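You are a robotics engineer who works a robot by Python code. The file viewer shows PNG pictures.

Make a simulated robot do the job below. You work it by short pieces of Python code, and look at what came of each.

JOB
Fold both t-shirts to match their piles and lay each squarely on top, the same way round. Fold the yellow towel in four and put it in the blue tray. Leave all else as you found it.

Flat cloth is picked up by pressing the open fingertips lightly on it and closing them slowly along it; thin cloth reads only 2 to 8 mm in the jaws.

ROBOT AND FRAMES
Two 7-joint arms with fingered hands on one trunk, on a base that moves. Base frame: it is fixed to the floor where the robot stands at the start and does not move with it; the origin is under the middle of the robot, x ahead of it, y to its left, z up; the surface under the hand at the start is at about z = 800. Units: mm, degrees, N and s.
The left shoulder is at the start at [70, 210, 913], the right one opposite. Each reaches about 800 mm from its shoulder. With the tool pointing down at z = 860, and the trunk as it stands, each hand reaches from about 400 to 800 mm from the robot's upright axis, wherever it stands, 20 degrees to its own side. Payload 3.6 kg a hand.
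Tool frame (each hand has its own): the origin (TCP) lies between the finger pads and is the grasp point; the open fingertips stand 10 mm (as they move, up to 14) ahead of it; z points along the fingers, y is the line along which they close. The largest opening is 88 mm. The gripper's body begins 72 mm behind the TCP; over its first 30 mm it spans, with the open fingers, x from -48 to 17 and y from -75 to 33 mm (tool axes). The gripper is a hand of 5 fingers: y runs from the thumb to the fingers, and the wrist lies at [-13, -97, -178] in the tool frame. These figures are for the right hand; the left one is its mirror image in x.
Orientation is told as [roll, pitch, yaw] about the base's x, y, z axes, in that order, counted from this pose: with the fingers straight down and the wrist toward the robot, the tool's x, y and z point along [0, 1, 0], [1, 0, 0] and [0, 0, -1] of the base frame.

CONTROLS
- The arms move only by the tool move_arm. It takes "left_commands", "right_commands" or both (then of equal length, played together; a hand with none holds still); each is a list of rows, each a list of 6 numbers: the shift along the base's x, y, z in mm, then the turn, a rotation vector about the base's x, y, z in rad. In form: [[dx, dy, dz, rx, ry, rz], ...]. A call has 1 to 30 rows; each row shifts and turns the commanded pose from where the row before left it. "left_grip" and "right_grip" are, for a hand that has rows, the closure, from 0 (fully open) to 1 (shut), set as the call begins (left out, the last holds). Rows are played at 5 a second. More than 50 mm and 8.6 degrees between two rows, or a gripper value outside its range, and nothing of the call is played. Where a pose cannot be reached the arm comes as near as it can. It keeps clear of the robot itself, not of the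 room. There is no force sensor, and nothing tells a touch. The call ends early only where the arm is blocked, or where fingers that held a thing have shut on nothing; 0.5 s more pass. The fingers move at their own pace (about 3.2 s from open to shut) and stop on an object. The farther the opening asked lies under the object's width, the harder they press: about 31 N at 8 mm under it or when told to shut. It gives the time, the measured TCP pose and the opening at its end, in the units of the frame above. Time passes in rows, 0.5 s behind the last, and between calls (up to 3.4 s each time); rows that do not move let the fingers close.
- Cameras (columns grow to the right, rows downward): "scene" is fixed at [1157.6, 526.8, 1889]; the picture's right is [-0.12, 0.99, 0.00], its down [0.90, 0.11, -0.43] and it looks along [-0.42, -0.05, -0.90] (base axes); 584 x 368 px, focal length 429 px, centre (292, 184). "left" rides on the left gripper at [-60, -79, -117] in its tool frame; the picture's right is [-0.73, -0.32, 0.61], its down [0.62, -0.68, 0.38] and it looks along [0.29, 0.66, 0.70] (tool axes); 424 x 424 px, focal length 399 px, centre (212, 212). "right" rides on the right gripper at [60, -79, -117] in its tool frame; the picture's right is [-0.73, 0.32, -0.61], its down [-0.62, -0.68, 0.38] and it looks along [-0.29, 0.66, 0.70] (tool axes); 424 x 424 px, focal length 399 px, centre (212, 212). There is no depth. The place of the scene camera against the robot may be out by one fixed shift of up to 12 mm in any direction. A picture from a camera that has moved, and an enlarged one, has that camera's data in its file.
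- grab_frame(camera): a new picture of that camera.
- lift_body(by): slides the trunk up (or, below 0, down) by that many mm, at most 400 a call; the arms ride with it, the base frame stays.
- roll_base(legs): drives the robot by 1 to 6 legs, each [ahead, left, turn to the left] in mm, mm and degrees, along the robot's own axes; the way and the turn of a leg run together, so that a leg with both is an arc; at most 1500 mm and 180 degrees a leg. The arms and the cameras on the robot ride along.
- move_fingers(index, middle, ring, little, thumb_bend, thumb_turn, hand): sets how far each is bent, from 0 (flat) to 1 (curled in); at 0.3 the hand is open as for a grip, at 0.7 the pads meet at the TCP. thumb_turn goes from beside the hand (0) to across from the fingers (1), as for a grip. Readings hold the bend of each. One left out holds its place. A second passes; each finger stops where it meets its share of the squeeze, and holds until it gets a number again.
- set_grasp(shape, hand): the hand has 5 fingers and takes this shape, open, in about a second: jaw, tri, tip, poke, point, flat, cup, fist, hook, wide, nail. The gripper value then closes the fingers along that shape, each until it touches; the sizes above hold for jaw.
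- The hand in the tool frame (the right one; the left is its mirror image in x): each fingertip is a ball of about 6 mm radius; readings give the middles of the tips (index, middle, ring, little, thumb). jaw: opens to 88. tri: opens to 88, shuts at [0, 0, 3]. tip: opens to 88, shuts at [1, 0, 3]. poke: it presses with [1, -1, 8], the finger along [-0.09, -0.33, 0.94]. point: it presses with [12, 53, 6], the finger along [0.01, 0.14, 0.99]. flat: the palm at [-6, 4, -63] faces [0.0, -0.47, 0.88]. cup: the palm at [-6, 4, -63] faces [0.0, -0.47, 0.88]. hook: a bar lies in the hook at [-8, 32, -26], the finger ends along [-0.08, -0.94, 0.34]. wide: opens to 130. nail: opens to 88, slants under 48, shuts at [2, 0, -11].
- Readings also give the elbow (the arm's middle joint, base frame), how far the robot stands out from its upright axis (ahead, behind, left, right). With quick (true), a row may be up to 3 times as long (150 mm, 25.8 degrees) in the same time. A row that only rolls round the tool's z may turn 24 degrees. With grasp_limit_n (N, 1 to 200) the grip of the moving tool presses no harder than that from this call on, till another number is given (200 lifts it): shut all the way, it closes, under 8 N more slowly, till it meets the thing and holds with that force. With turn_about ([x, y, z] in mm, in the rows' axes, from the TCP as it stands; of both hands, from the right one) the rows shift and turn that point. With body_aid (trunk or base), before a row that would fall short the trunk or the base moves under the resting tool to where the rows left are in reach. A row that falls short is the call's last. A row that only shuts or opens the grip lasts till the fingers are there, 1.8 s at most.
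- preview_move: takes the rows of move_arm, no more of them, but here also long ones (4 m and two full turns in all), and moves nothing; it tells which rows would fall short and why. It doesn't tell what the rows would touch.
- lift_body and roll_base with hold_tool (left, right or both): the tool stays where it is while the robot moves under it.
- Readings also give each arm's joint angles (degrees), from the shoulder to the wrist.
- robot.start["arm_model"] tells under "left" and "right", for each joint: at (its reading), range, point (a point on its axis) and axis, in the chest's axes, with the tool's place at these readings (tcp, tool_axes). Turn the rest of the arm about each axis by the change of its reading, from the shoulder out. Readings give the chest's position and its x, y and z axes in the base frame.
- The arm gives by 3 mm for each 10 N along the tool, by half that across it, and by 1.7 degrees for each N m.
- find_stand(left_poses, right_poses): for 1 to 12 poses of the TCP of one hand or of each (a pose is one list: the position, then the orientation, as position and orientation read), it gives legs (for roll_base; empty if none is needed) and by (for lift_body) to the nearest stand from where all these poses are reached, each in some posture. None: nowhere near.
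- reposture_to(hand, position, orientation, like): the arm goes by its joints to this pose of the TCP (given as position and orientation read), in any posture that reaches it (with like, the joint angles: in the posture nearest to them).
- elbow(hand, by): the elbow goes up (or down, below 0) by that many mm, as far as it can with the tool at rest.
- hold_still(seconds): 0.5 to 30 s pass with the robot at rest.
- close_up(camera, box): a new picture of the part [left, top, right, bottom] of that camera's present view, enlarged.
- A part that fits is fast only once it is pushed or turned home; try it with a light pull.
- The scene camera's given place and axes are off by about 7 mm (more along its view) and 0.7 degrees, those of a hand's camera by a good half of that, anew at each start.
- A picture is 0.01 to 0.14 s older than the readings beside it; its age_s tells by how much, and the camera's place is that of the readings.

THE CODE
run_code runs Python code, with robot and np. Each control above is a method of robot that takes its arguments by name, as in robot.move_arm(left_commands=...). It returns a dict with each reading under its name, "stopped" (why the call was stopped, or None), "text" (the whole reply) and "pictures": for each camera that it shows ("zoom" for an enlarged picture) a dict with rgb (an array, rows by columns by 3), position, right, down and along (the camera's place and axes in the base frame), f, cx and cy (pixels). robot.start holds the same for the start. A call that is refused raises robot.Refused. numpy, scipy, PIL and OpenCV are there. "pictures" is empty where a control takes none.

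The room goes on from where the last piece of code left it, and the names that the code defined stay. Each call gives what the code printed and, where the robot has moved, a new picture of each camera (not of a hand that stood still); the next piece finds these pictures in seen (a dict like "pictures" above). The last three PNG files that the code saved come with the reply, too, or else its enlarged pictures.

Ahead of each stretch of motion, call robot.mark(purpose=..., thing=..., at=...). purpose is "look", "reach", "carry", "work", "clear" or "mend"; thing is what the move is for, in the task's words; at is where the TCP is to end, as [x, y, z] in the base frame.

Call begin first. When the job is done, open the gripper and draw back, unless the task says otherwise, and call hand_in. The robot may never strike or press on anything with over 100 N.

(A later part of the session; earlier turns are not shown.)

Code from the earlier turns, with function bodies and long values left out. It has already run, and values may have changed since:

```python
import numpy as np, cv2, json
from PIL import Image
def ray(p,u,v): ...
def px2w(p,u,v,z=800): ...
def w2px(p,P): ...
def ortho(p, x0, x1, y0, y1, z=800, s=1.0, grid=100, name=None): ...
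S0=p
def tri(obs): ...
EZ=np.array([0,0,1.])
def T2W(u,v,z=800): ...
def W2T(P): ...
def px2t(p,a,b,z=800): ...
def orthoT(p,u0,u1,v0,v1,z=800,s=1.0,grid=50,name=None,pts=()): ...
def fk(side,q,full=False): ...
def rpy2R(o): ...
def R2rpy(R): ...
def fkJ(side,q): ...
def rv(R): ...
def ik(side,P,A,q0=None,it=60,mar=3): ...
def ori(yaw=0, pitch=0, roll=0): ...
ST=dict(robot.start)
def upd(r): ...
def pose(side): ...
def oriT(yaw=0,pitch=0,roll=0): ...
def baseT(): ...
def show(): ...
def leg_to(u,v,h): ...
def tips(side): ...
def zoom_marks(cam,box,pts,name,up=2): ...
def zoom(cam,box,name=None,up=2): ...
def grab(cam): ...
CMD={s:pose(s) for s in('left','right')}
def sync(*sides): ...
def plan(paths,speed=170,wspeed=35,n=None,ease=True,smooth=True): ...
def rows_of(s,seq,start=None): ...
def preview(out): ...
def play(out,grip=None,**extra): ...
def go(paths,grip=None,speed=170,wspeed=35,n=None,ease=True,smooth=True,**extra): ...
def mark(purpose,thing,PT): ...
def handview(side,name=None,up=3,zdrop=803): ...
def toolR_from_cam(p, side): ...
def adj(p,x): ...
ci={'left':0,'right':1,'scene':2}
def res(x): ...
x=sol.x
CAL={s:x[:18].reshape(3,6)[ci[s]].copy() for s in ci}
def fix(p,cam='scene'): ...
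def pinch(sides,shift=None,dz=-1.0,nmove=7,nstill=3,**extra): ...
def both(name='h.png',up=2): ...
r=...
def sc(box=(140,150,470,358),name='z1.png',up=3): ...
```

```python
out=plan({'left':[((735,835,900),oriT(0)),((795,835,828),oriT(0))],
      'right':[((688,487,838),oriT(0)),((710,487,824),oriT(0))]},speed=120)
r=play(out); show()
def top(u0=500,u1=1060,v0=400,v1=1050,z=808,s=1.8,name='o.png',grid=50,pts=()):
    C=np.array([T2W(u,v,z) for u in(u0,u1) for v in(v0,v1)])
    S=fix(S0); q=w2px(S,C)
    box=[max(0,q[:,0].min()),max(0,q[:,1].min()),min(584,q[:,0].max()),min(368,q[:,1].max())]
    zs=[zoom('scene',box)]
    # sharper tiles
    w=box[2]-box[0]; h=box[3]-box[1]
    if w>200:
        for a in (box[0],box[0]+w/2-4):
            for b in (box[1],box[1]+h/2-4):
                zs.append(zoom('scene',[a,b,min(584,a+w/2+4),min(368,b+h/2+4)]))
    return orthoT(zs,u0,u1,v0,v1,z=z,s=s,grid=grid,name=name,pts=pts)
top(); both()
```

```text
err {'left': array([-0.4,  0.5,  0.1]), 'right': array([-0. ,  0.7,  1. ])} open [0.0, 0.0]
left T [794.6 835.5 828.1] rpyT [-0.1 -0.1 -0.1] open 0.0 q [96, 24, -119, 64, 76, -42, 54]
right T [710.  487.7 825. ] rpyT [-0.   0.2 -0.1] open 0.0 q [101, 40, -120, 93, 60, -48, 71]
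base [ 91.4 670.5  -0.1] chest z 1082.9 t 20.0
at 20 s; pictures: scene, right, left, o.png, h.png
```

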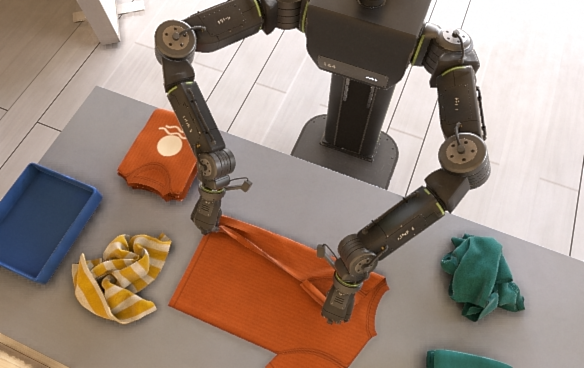

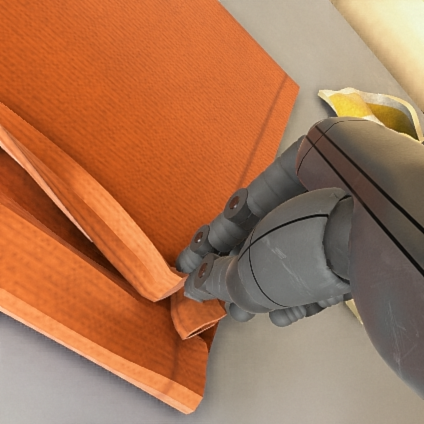

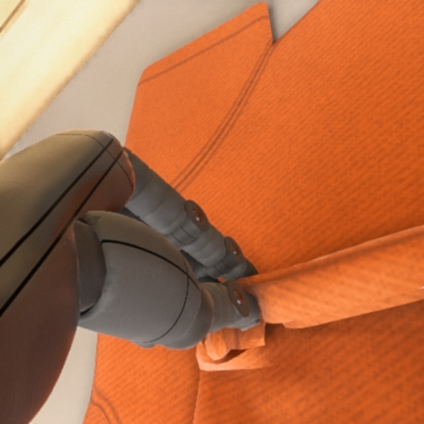

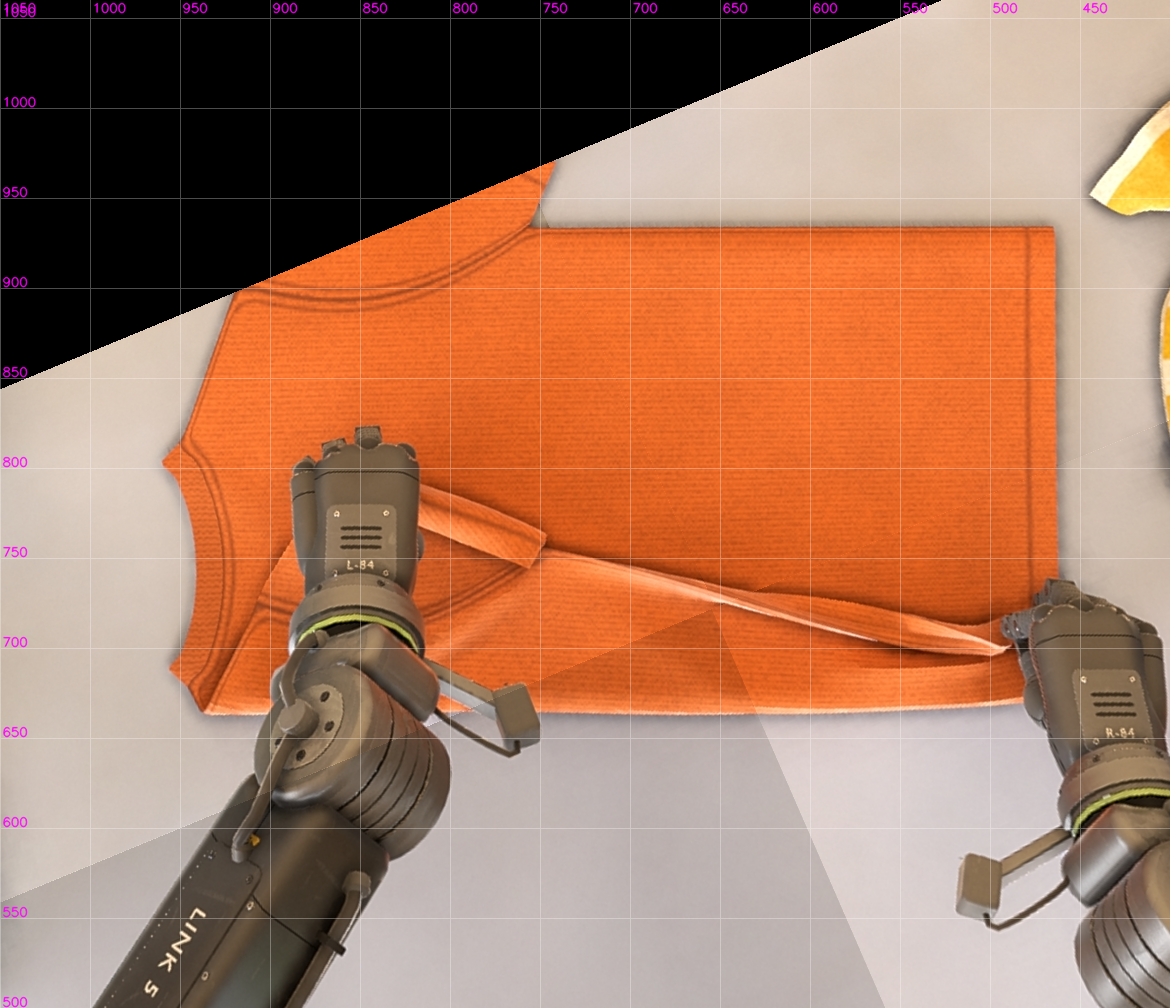

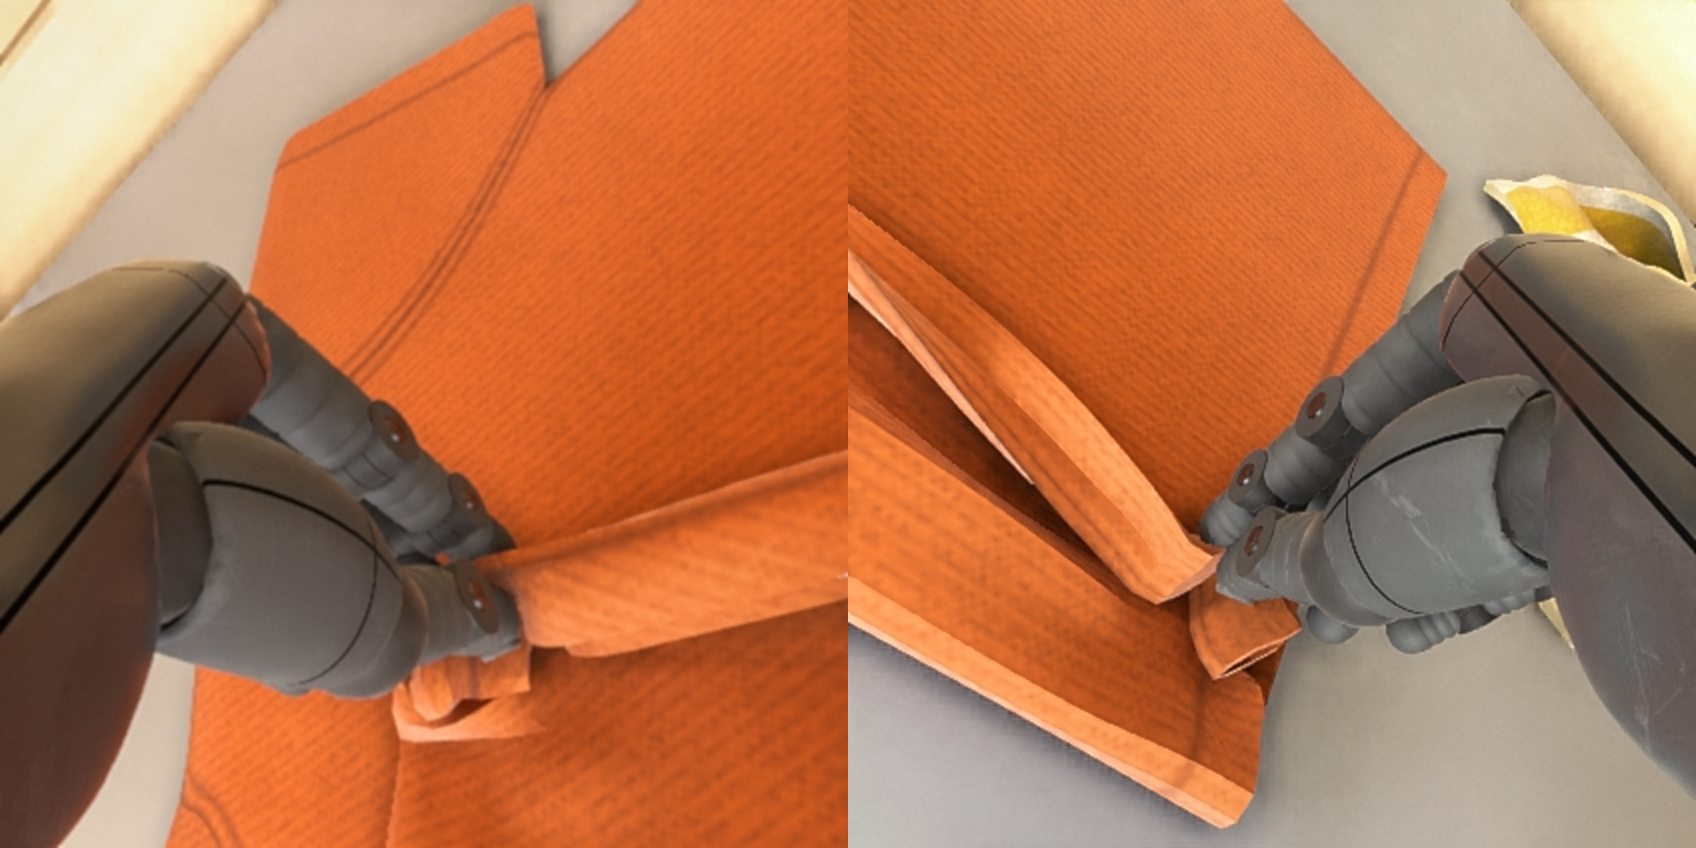

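```python
r=go({'left':[((776,835,838),oriT(0))],'right':[((690,487,836),oriT(0))]},speed=60)
mark('clear','orange t-shirt',(805,835,900))
r=go({'left':[((785,835,838),oriT(0)),((800,835,845),oriT(0)),((805,835,900),oriT(0))],'right':[((700,487,836),oriT(0)),((720,487,843),oriT(0)),((760,487,900),oriT(0))]},grip={'left':0.55,'right':0.55},speed=45); show()
top(); both()
```

```text
err {'left': array([ 0.3,  0.3, -0.1]), 'right': array([-0.2,  1. ,  0.8])} open [0.0, 0.0]
err {'left': array([-0.8,  0.3, -0.4]), 'right': array([0.2, 1. , 0.7])} open [40.4, 39.8]
left T [804.2 835.3 899.6] rpyT [-0.1 -0.2  0. ] open 40.4 q [102, 24, -115, 62, 83, -49, 47]
right T [760.2 488.  900.7] rpyT [ 0.   0.1 -0.1] open 39.8 q [106, 34, -117, 79, 76, -50, 54]
base [ 91.4 670.5  -0.1] chest z 1082.1 t 24.9
at 25 s; pictures: scene, right, left, o.png, h.png
```

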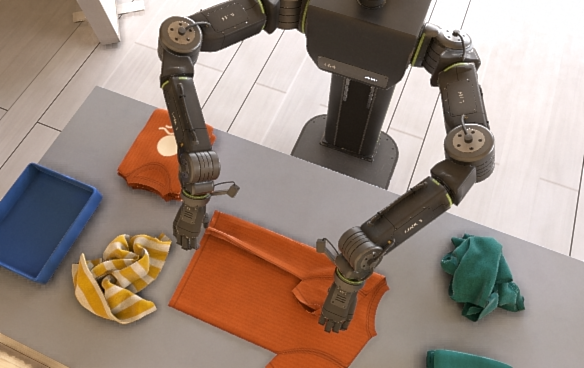

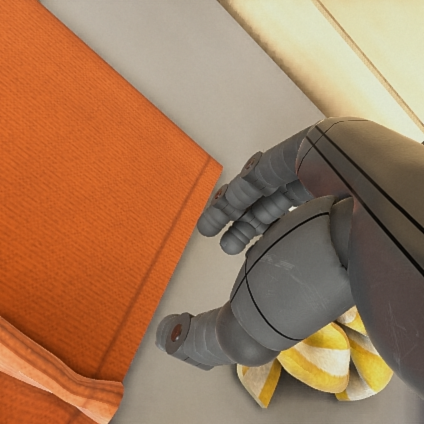

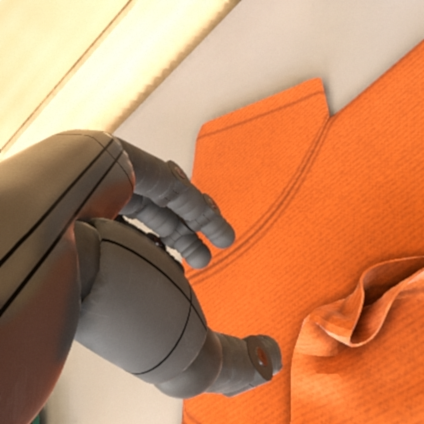

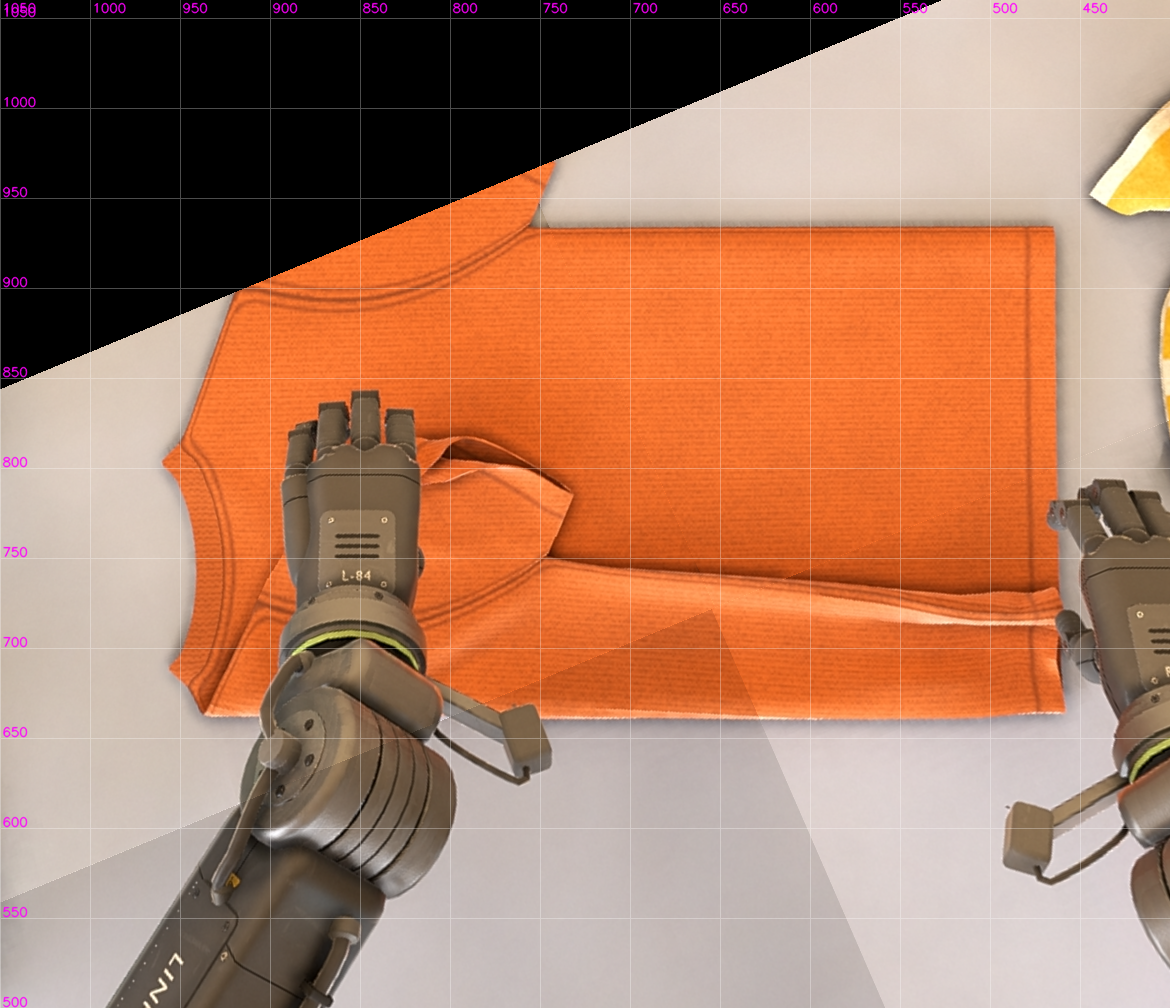

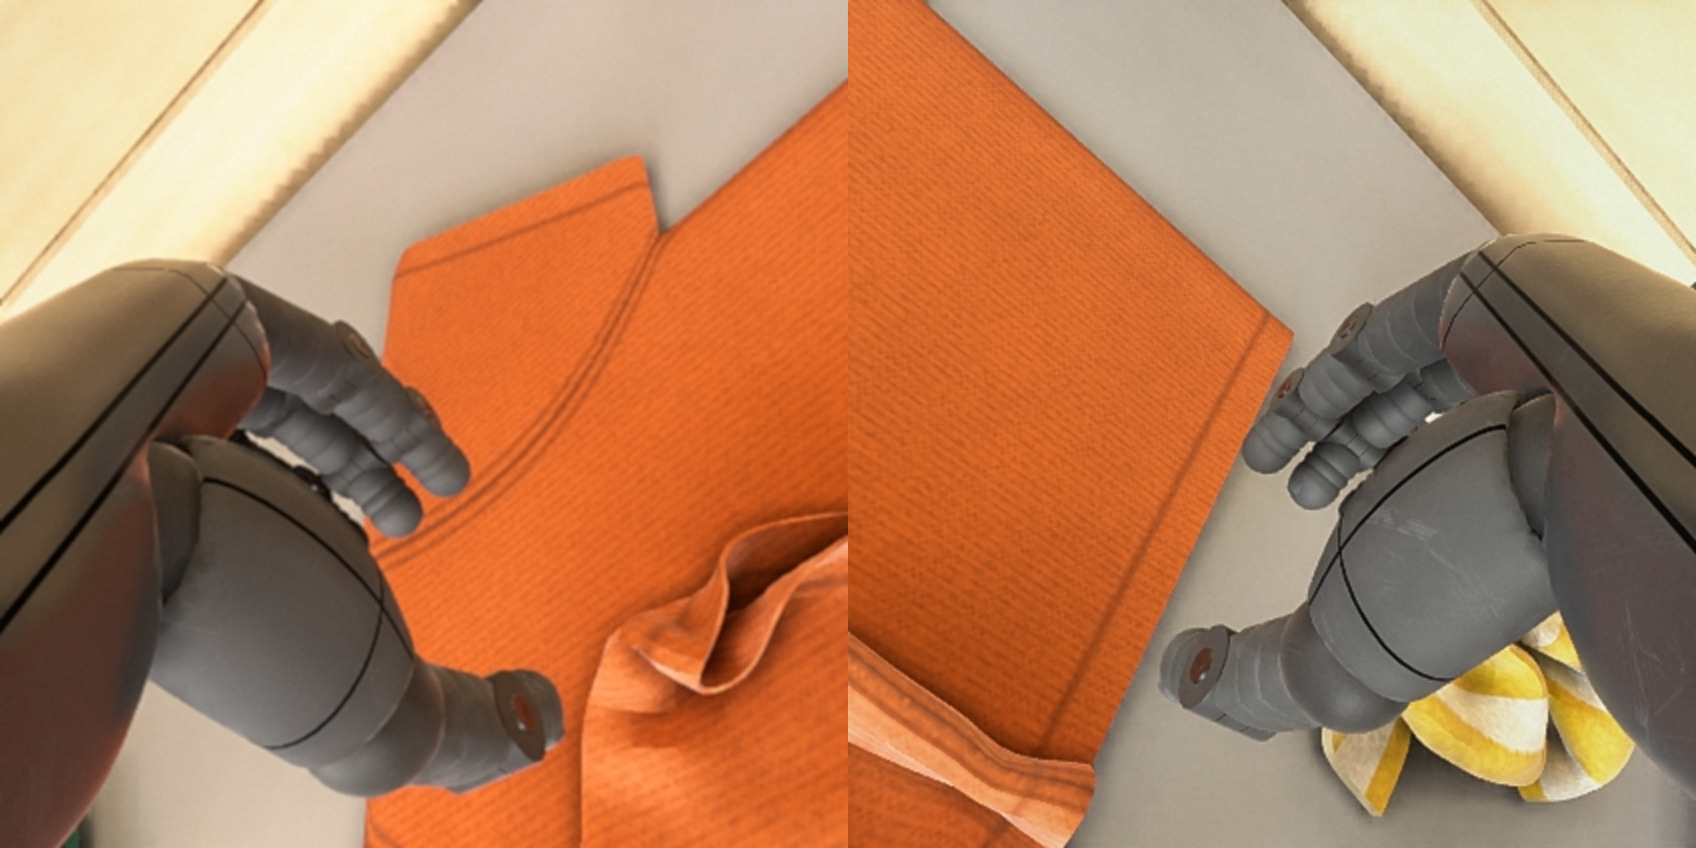

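```python
mark('work','orange t-shirt',(995,836,821))
r=go({'left':[((797,836,821),oriT(0))],'right':[((712,487,821),oriT(0))]},speed=110)
r=upd(robot.roll_base(legs=[leg_to(286,670.5,0)])); sync(); show()
top(); both()
```

```text
err {'left': array([-1.3,  0.4, -0.6]), 'right': array([0.2, 1.1, 0.8])} open [40.4, 39.8]
left T [991.5 836.5 821.1] rpyT [-0.1 -0.2  0. ] open 40.4 q [96, 24, -119, 63, 76, -41, 54]
right T [907.2 487.7 821.9] rpyT [-0.   0.1 -0. ] open 39.8 q [101, 39, -121, 92, 60, -47, 72]
base [287.  677.9  -0.2] chest z 1082.6 t 33.7
at 34 s; pictures: scene, right, left, o.png, h.png
```

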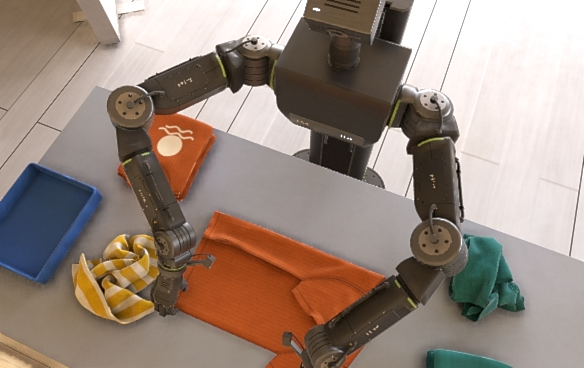

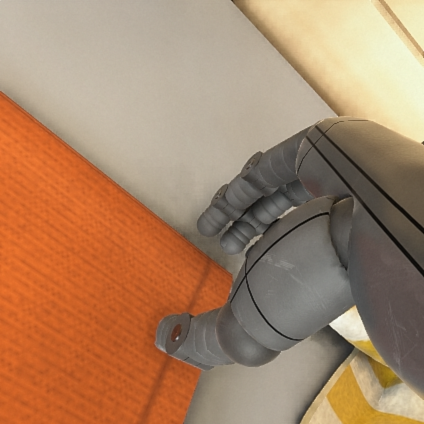

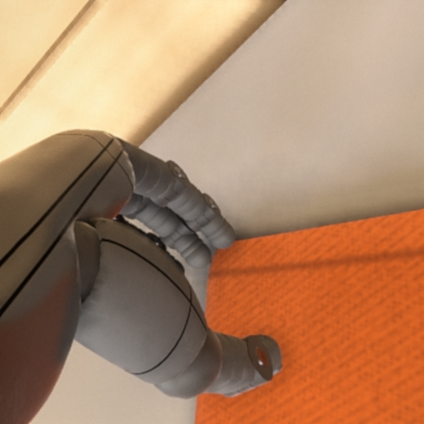

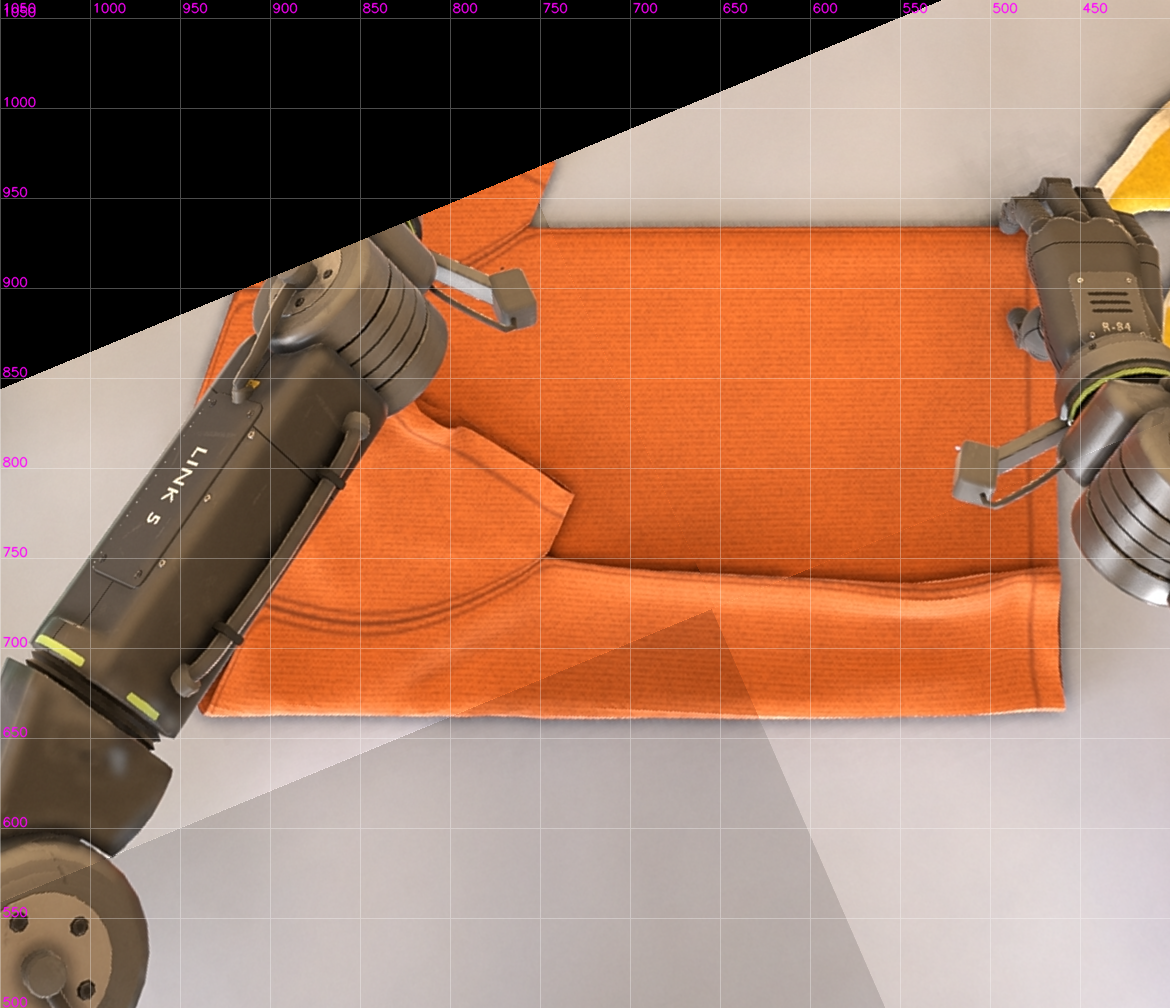

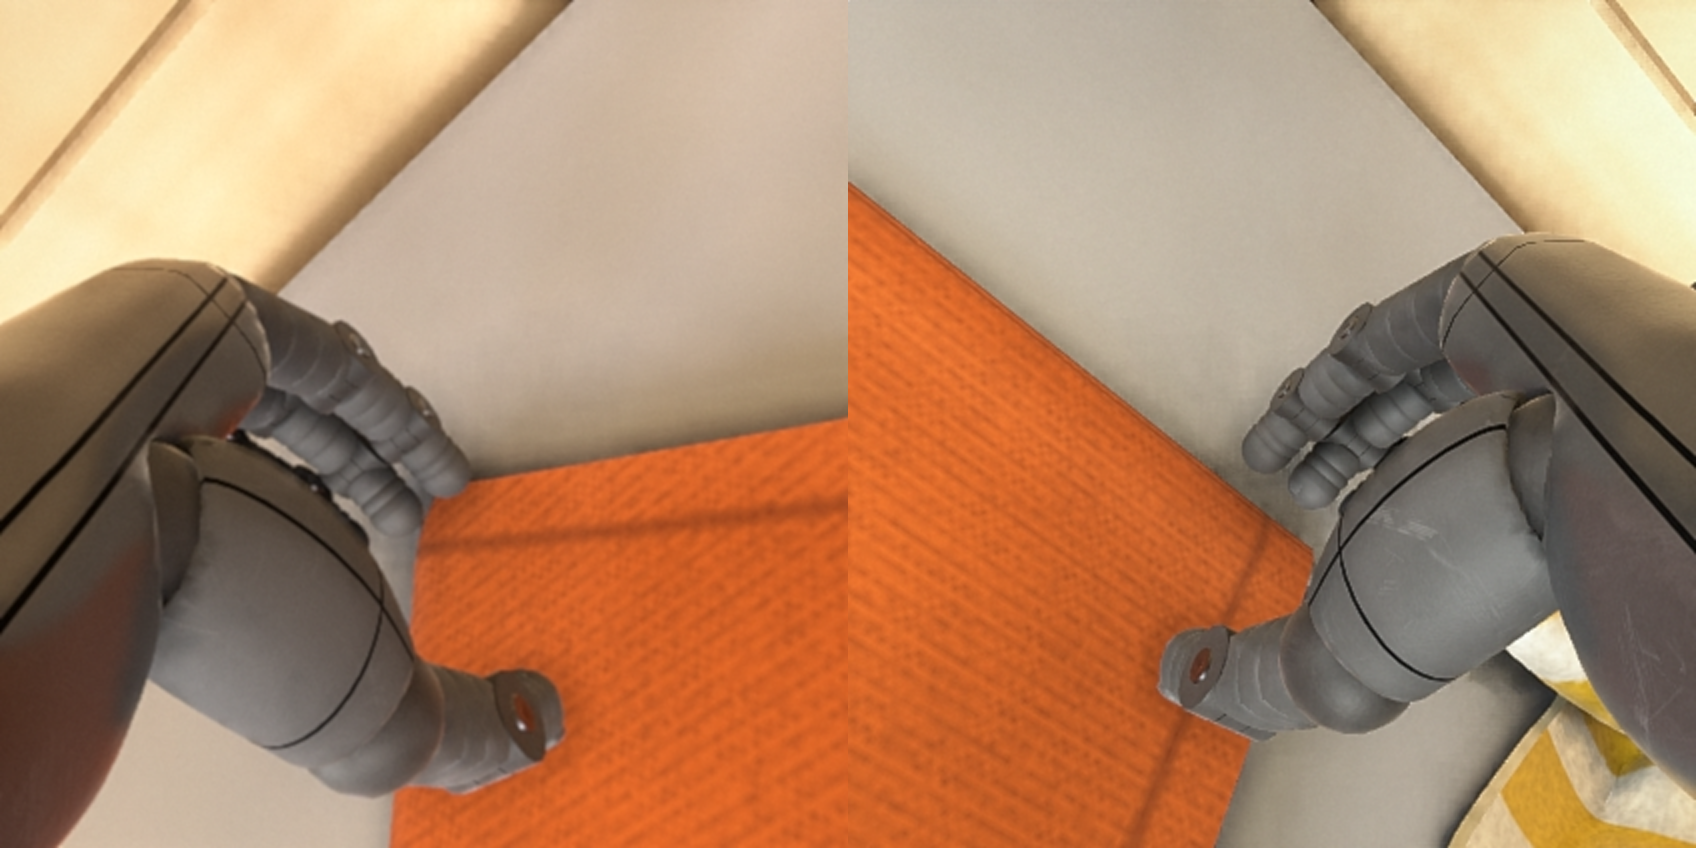

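```python
L=grab('left'); R=grab('right')
for q in [(430,505),(470,480),(847,418),(390,847),(412,600)]: print('L',q,px2t(L,q[0]/2,q[1]/2,803))
for q in [(1313-848,548),(0,183),(1218-848,847)]: print('R',q,px2t(R,q[0]/2,q[1]/2,803))
print(W2T(tips('left')).round(1),W2T(tips('right')).round(1))
```

```text
L (430, 505) [1025.   844.9  803. ]
L (470, 480) [1023.3  832.8  803. ]
L (847, 418) [981.3 764.7 803. ]
L (390, 847) [963.2 883.6 803. ]
L (412, 600) [1006.8  858.7  803. ]
R (465, 548) [931.6 463.6 803. ]
R (0, 183) [929.7 588.6 803. ]
R (370, 847) [863.3 460.8 803. ]
[[1017.5  831.5  818.4]
 [1017.7  845.5  818.5]
 [1017.2  859.9  820.8]
 [1019.7  872.6  831.5]
 [ 966.   836.4  818.5]] [[932.1 492.3 819.1]
 [933.4 479.1 819.4]
 [934.3 464.2 821.2]
 [934.8 451.4 832.1]
 [880.3 487.  820.2]]
at 34 s; pictures: none, as the robot has not moved
```

```python
mark('reach','orange t-shirt',(996,832,809))
r=go({'left':[((996,832,817),oriT(0)),((996,832,809),oriT(0))],'right':[((906,486,816),oriT(0)),((906,486,808),oriT(0))]},grip={'left':0.65,'right':0.65},speed=25); show()
print(W2T(tips('left')).round(1),W2T(tips('right')).round(1))
mark('work','orange t-shirt',(981,832,809))
r=pinch(['left','right'],{'left':-15,'right':-15},dz=-0.5,nmove=4,nstill=4); show(); both()
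```

```text
err {'left': array([0.1, 0. , 1.7]), 'right': array([0.4, 0.3, 2.6])} open [30.4, 29.2]
left T [996.1 832.  810.7] rpyT [-0.1 -0.3 -0.1] open 30.4 q [94, 22, -118, 60, 76, -41, 53]
right T [906.4 486.3 810.6] rpyT [ 0.  -0.1 -0. ] open 29.2 q [100, 39, -121, 92, 58, -46, 73]
base [287.  677.9  -0.2] chest z 1082.8 t 35.0
[[1016.2  827.3  807.2]
 [1017.9  840.5  808. ]
 [1018.4  854.3  809.7]
 [1021.   868.5  820.5]
 [ 975.8  831.9  808.5]] [[926.8 492.2 808.2]
 [927.3 477.2 807.2]
 [928.9 463.4 809.9]
 [928.9 450.2 820.9]
 [887.7 486.4 809.3]]
err {'left': array([-0.2, -0. ,  0.6]), 'right': array([0.5, 1. , 4.2])} open [0.0, 0.0]
left T [980.8 832.  809.1] rpyT [-0.1 -0.2 -0.1] open 0.0 q [95, 24, -119, 66, 72, -41, 58]
right T [891.5 487.  811.7] rpyT [0. 0. 0.] open 0.0 q [100, 41, -121, 96, 56, -48, 75]
base [287.  677.9  -0.2] chest z 1082.6 t 37.6
at 39 s; pictures: scene, right, left, h.png
```

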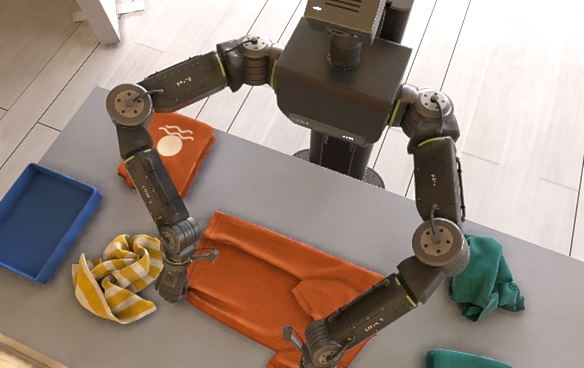

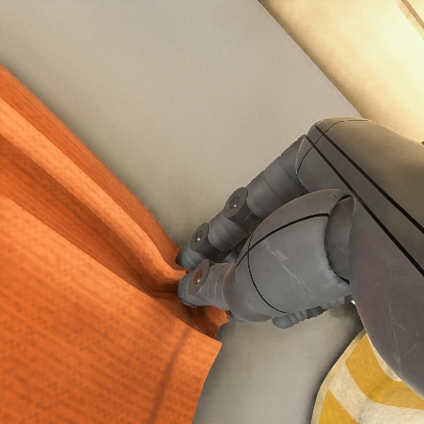

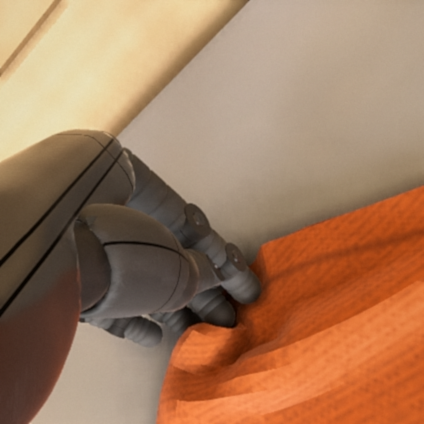

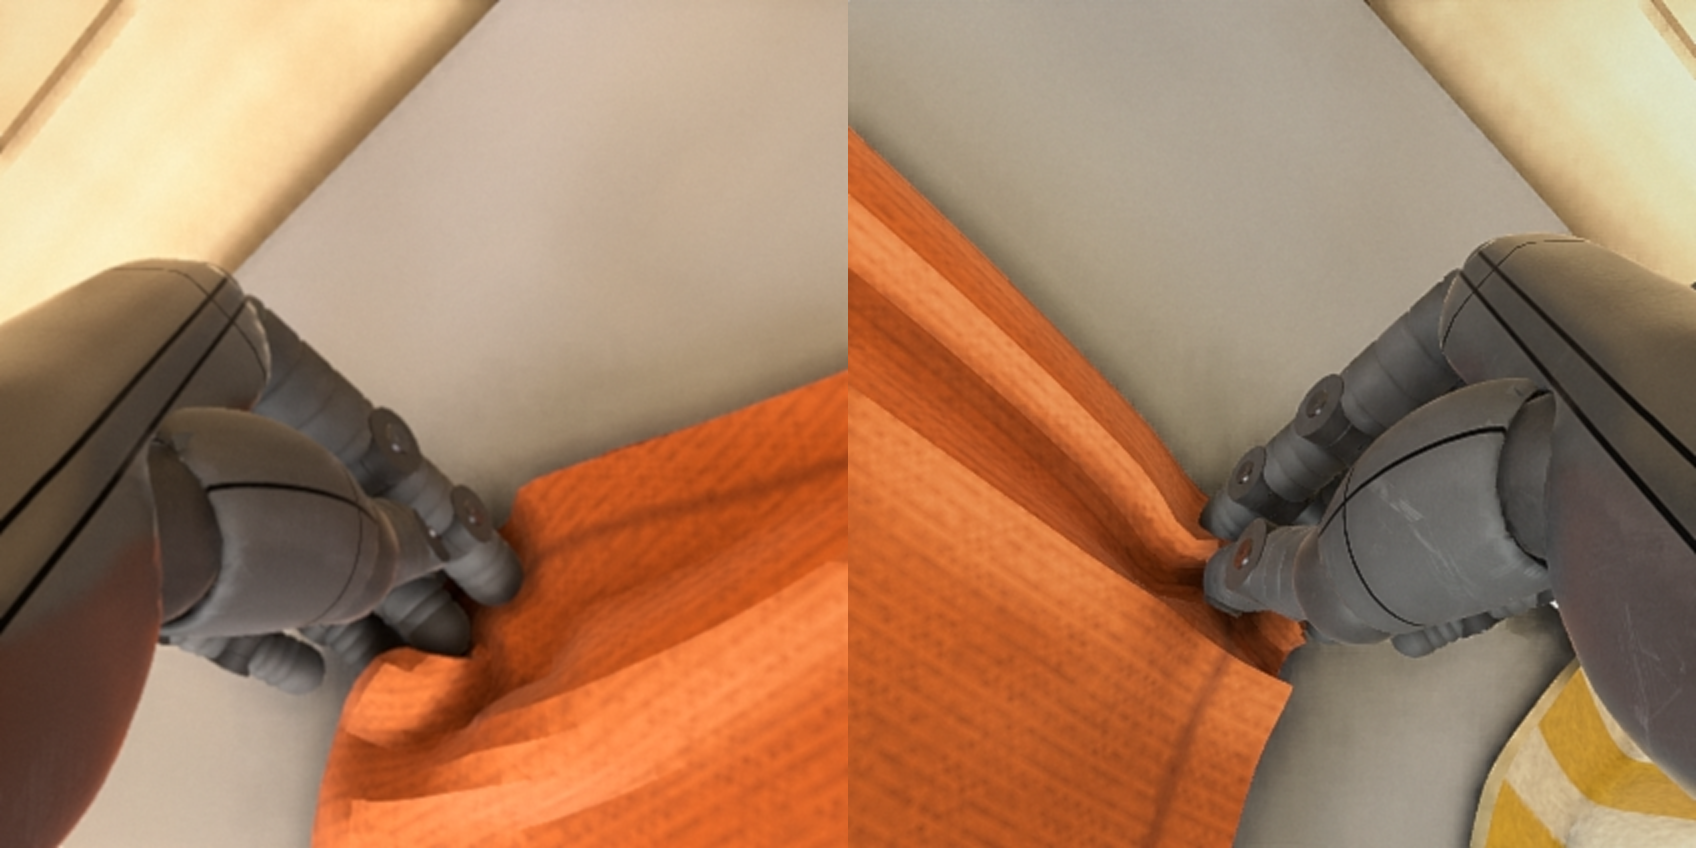

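```python
print(ST['left_fingertips'],ST['left_bend']); print(ST['right_fingertips'],ST['right_bend'])
zl=zoom('left',[150,190,330,370],'l.png'); zr_=zoom('right',[120,200,280,360],'r.png')
L=grab('left')
orthoT(L,900,1080,720,920,z=804,s=4,grid=20,name='o.png');
```

```text
[[-5.2, -1.1, 1.9], [9.1, -5.8, -0.4], [23.4, -1.0, -0.6], [35.1, -0.1, -9.8], [1.5, 12.0, -1.9]] [0.72, 0.74, 0.72, 0.72, 0.7, 1.0]
[[6.5, 2.6, 4.0], [-10.4, 2.4, 4.1], [-23.3, -2.1, 1.3], [-36.6, 0.0, -11.1], [0.0, -5.7, 3.2]] [0.69, 0.71, 0.72, 0.72, 0.7, 1.0]
at 44 s; pictures: l.png, r.png, o.png
```

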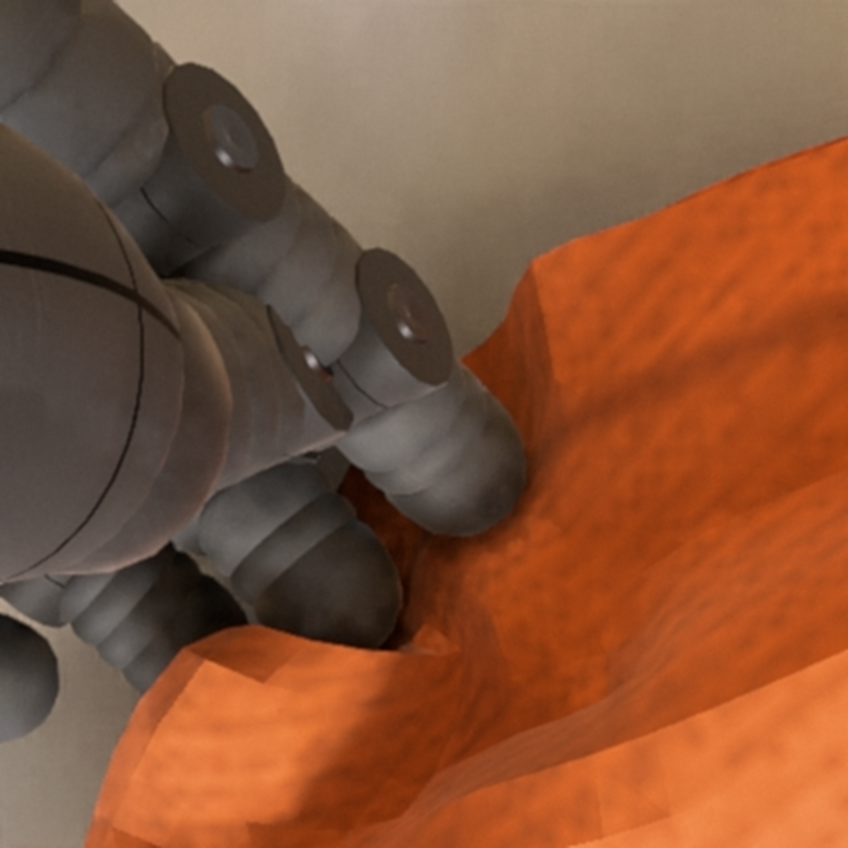

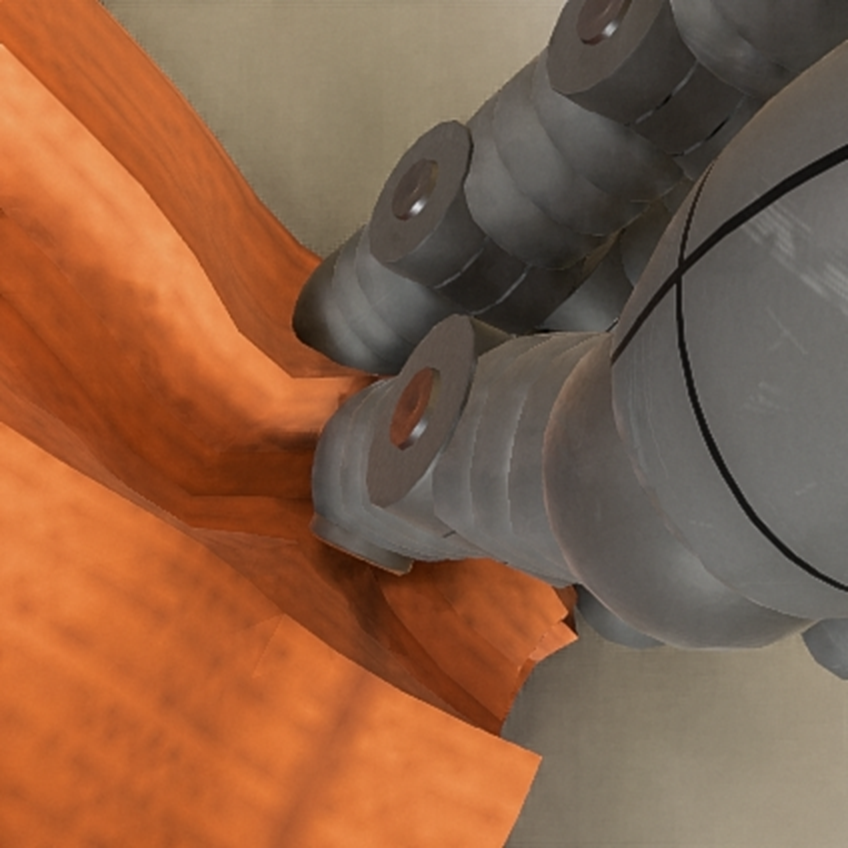

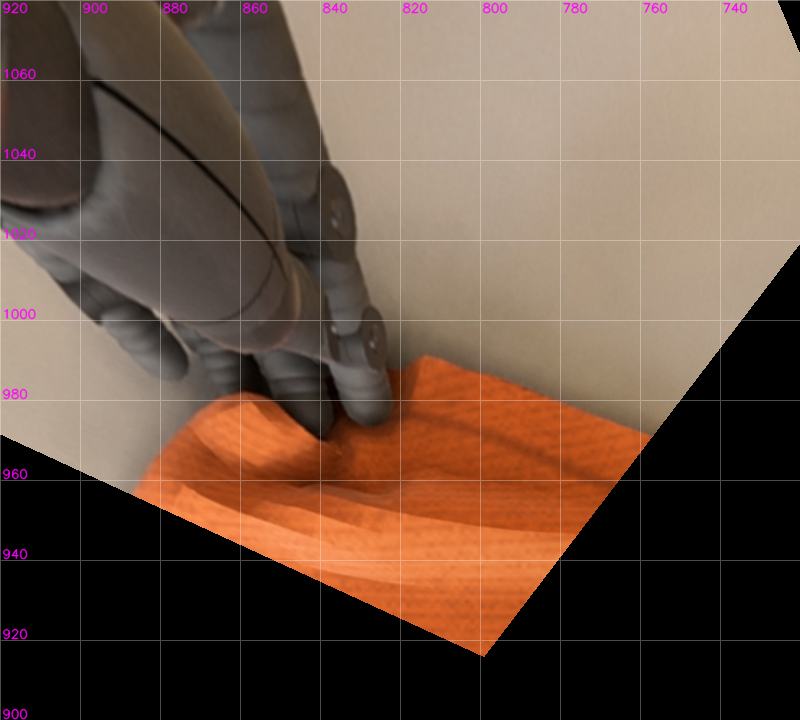

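```python
mark('mend','orange t-shirt',(990,832,808))
r=go({'left':[((990,832,809),oriT(0,2))]},grip={'left':0.52},n=10); show()
print(ST['left_fingertips'],ST['left_bend']); print(W2T(tips('left')).round(1))
L,_=handview('left','l.png',up=2)
orthoT(L,900,1080,720,920,z=804,s=4,grid=20,name='o.png');
```

```text
err {'left': array([-0.2,  0.2,  1.3])} open [44.8]
left T [989.8 832.2 810.3] rpyT [ 0.  -2.  -0.1] open 44.8 q [94, 24, -119, 65, 70, -40, 59]
right T [891.3 486.7 811.7] rpyT [0. 0. 0.] open 0.0 q [100, 41, -121, 96, 56, -48, 75]
base [287.  677.9  -0.2] chest z 1082.7 t 47.0
[[-5.5, 29.5, 4.1], [12.0, 27.0, 2.5], [23.4, 27.5, -0.1], [35.6, 27.8, -10.1], [1.6, -28.9, 0.7]] [0.48, 0.5, 0.51, 0.51, 0.5, 1.0]
[[1019.4  826.6  807.2]
 [1016.9  844.1  808.7]
 [1017.3  855.5  811.4]
 [1017.3  867.7  821.4]
 [ 961.   833.8  808.6]]
at 48 s; pictures: scene, left, l.png, o.png
```

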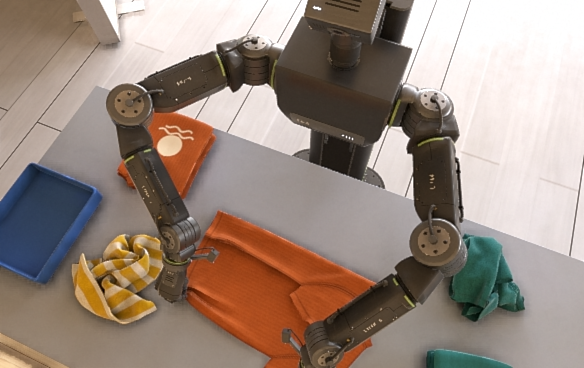

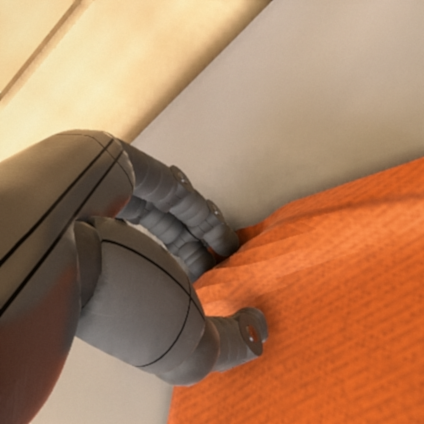

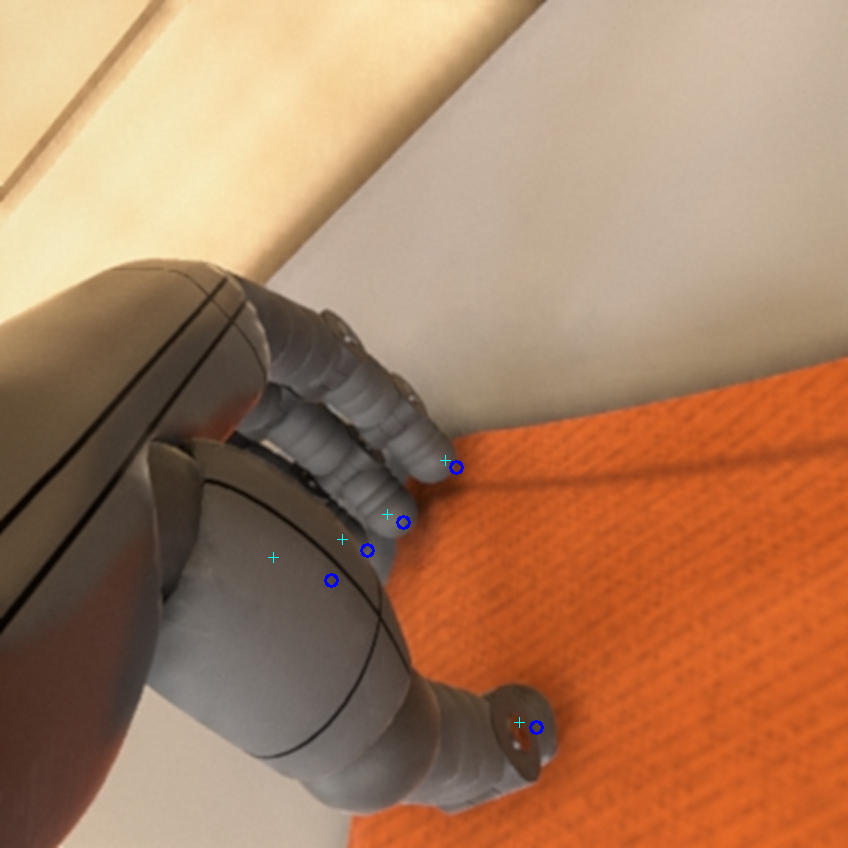

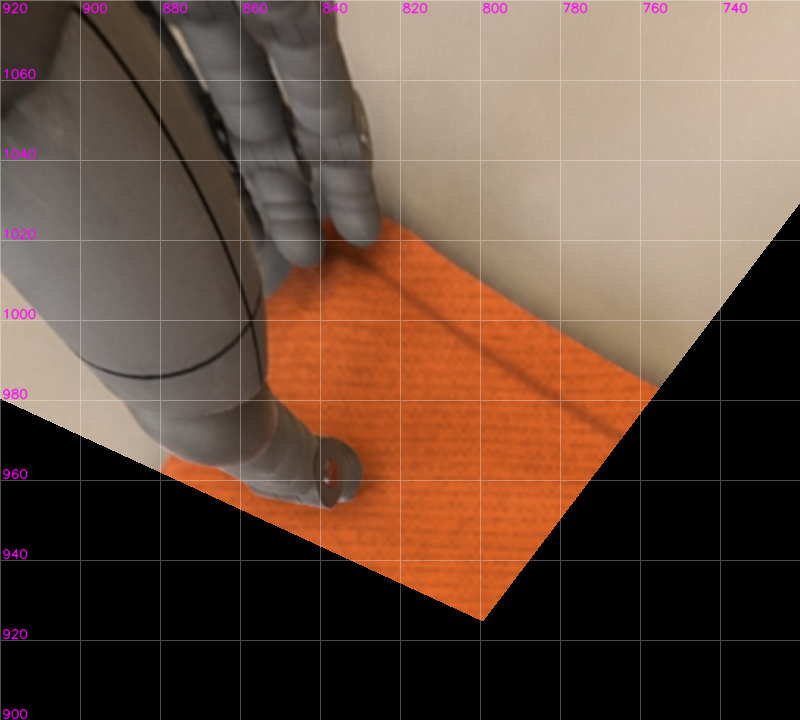

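```python
mark('work','orange t-shirt',(975,832,807))
r=pinch(['left'],{'left':-15},dz=-2,nmove=8,nstill=3,grasp_limit_n=20); show()
print(ST['left_fingertips'],ST['left_bend']); both()
```

```text
err {'left': array([ 0.4, -0.5,  2.6])} open [7.6]
left T [975.4 831.5 809.6] rpyT [-0.1 -2.2 -0.1] open 7.6 q [95, 26, -120, 70, 66, -41, 64]
right T [891.2 486.7 811.7] rpyT [0. 0. 0.] open 0.0 q [100, 41, -121, 96, 56, -48, 75]
base [287.  677.9  -0.2] chest z 1082.7 t 50.4
[[-5.8, 12.3, 3.0], [9.0, 7.6, 2.3], [22.9, 4.8, 0.6], [35.0, 7.5, -10.1], [-2.0, 0.0, -1.5]] [0.66, 0.7, 0.7, 0.7, 0.7, 1.0]
at 51 s; pictures: scene, left, h.png
```

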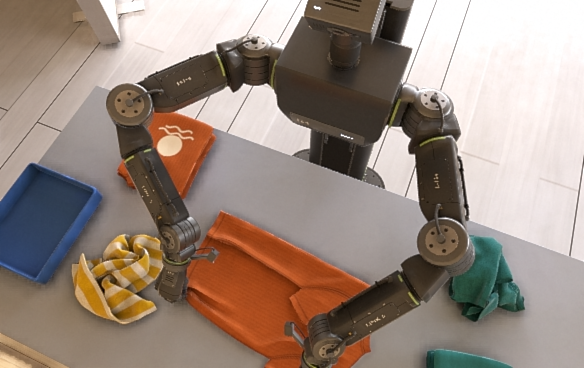

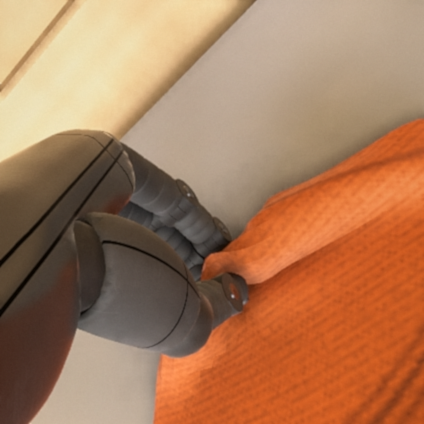

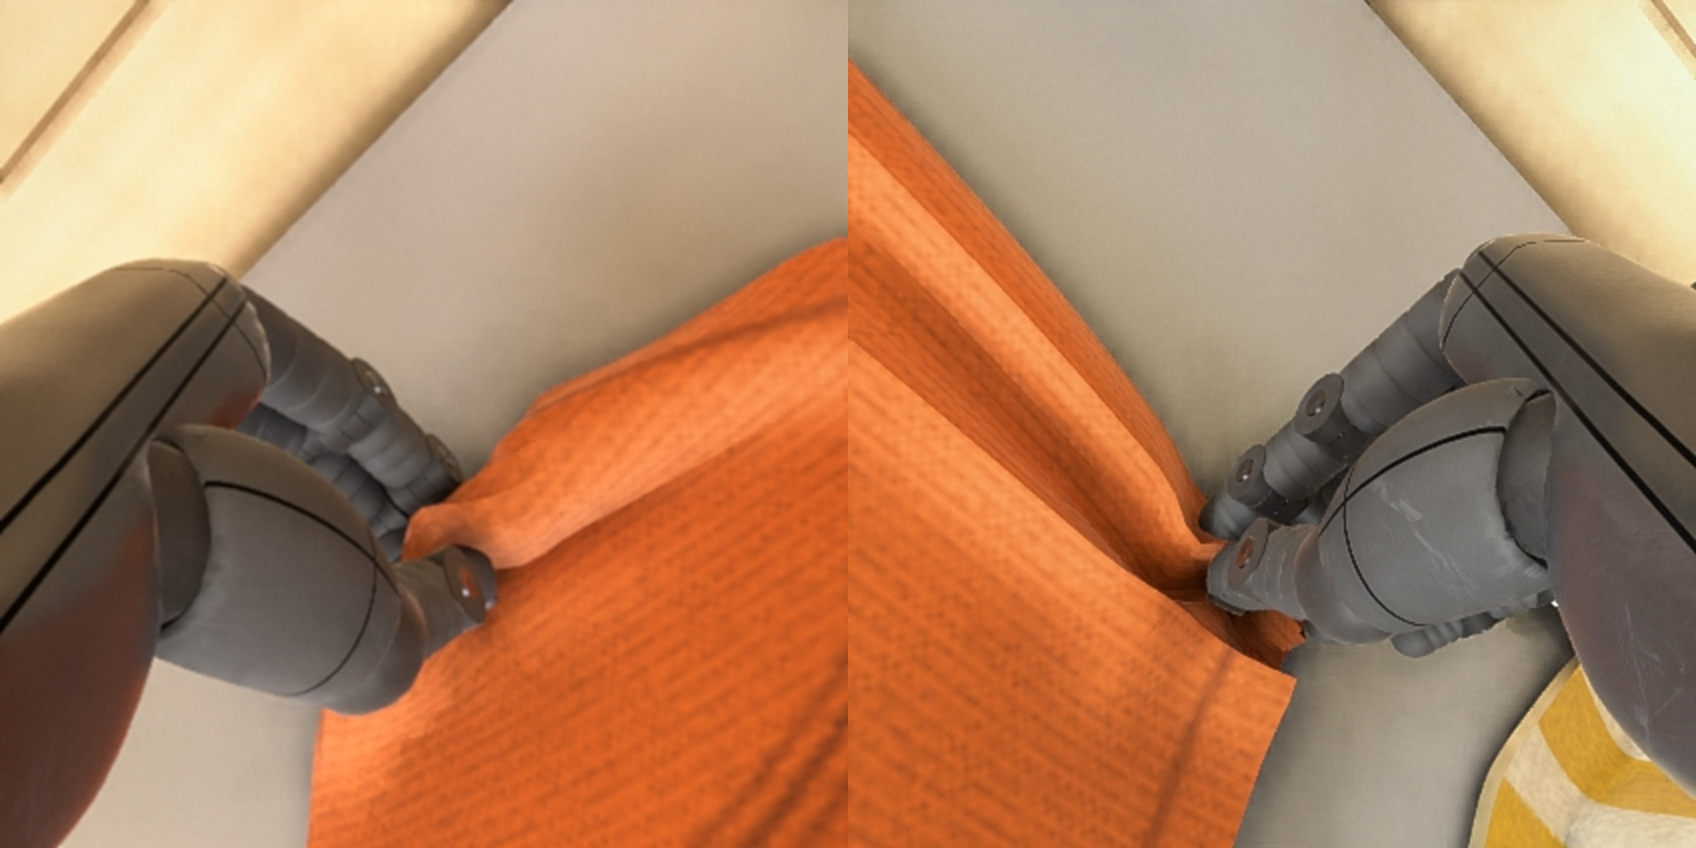

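```python
top();
```

```text
at 51 s; pictures: o.png
```

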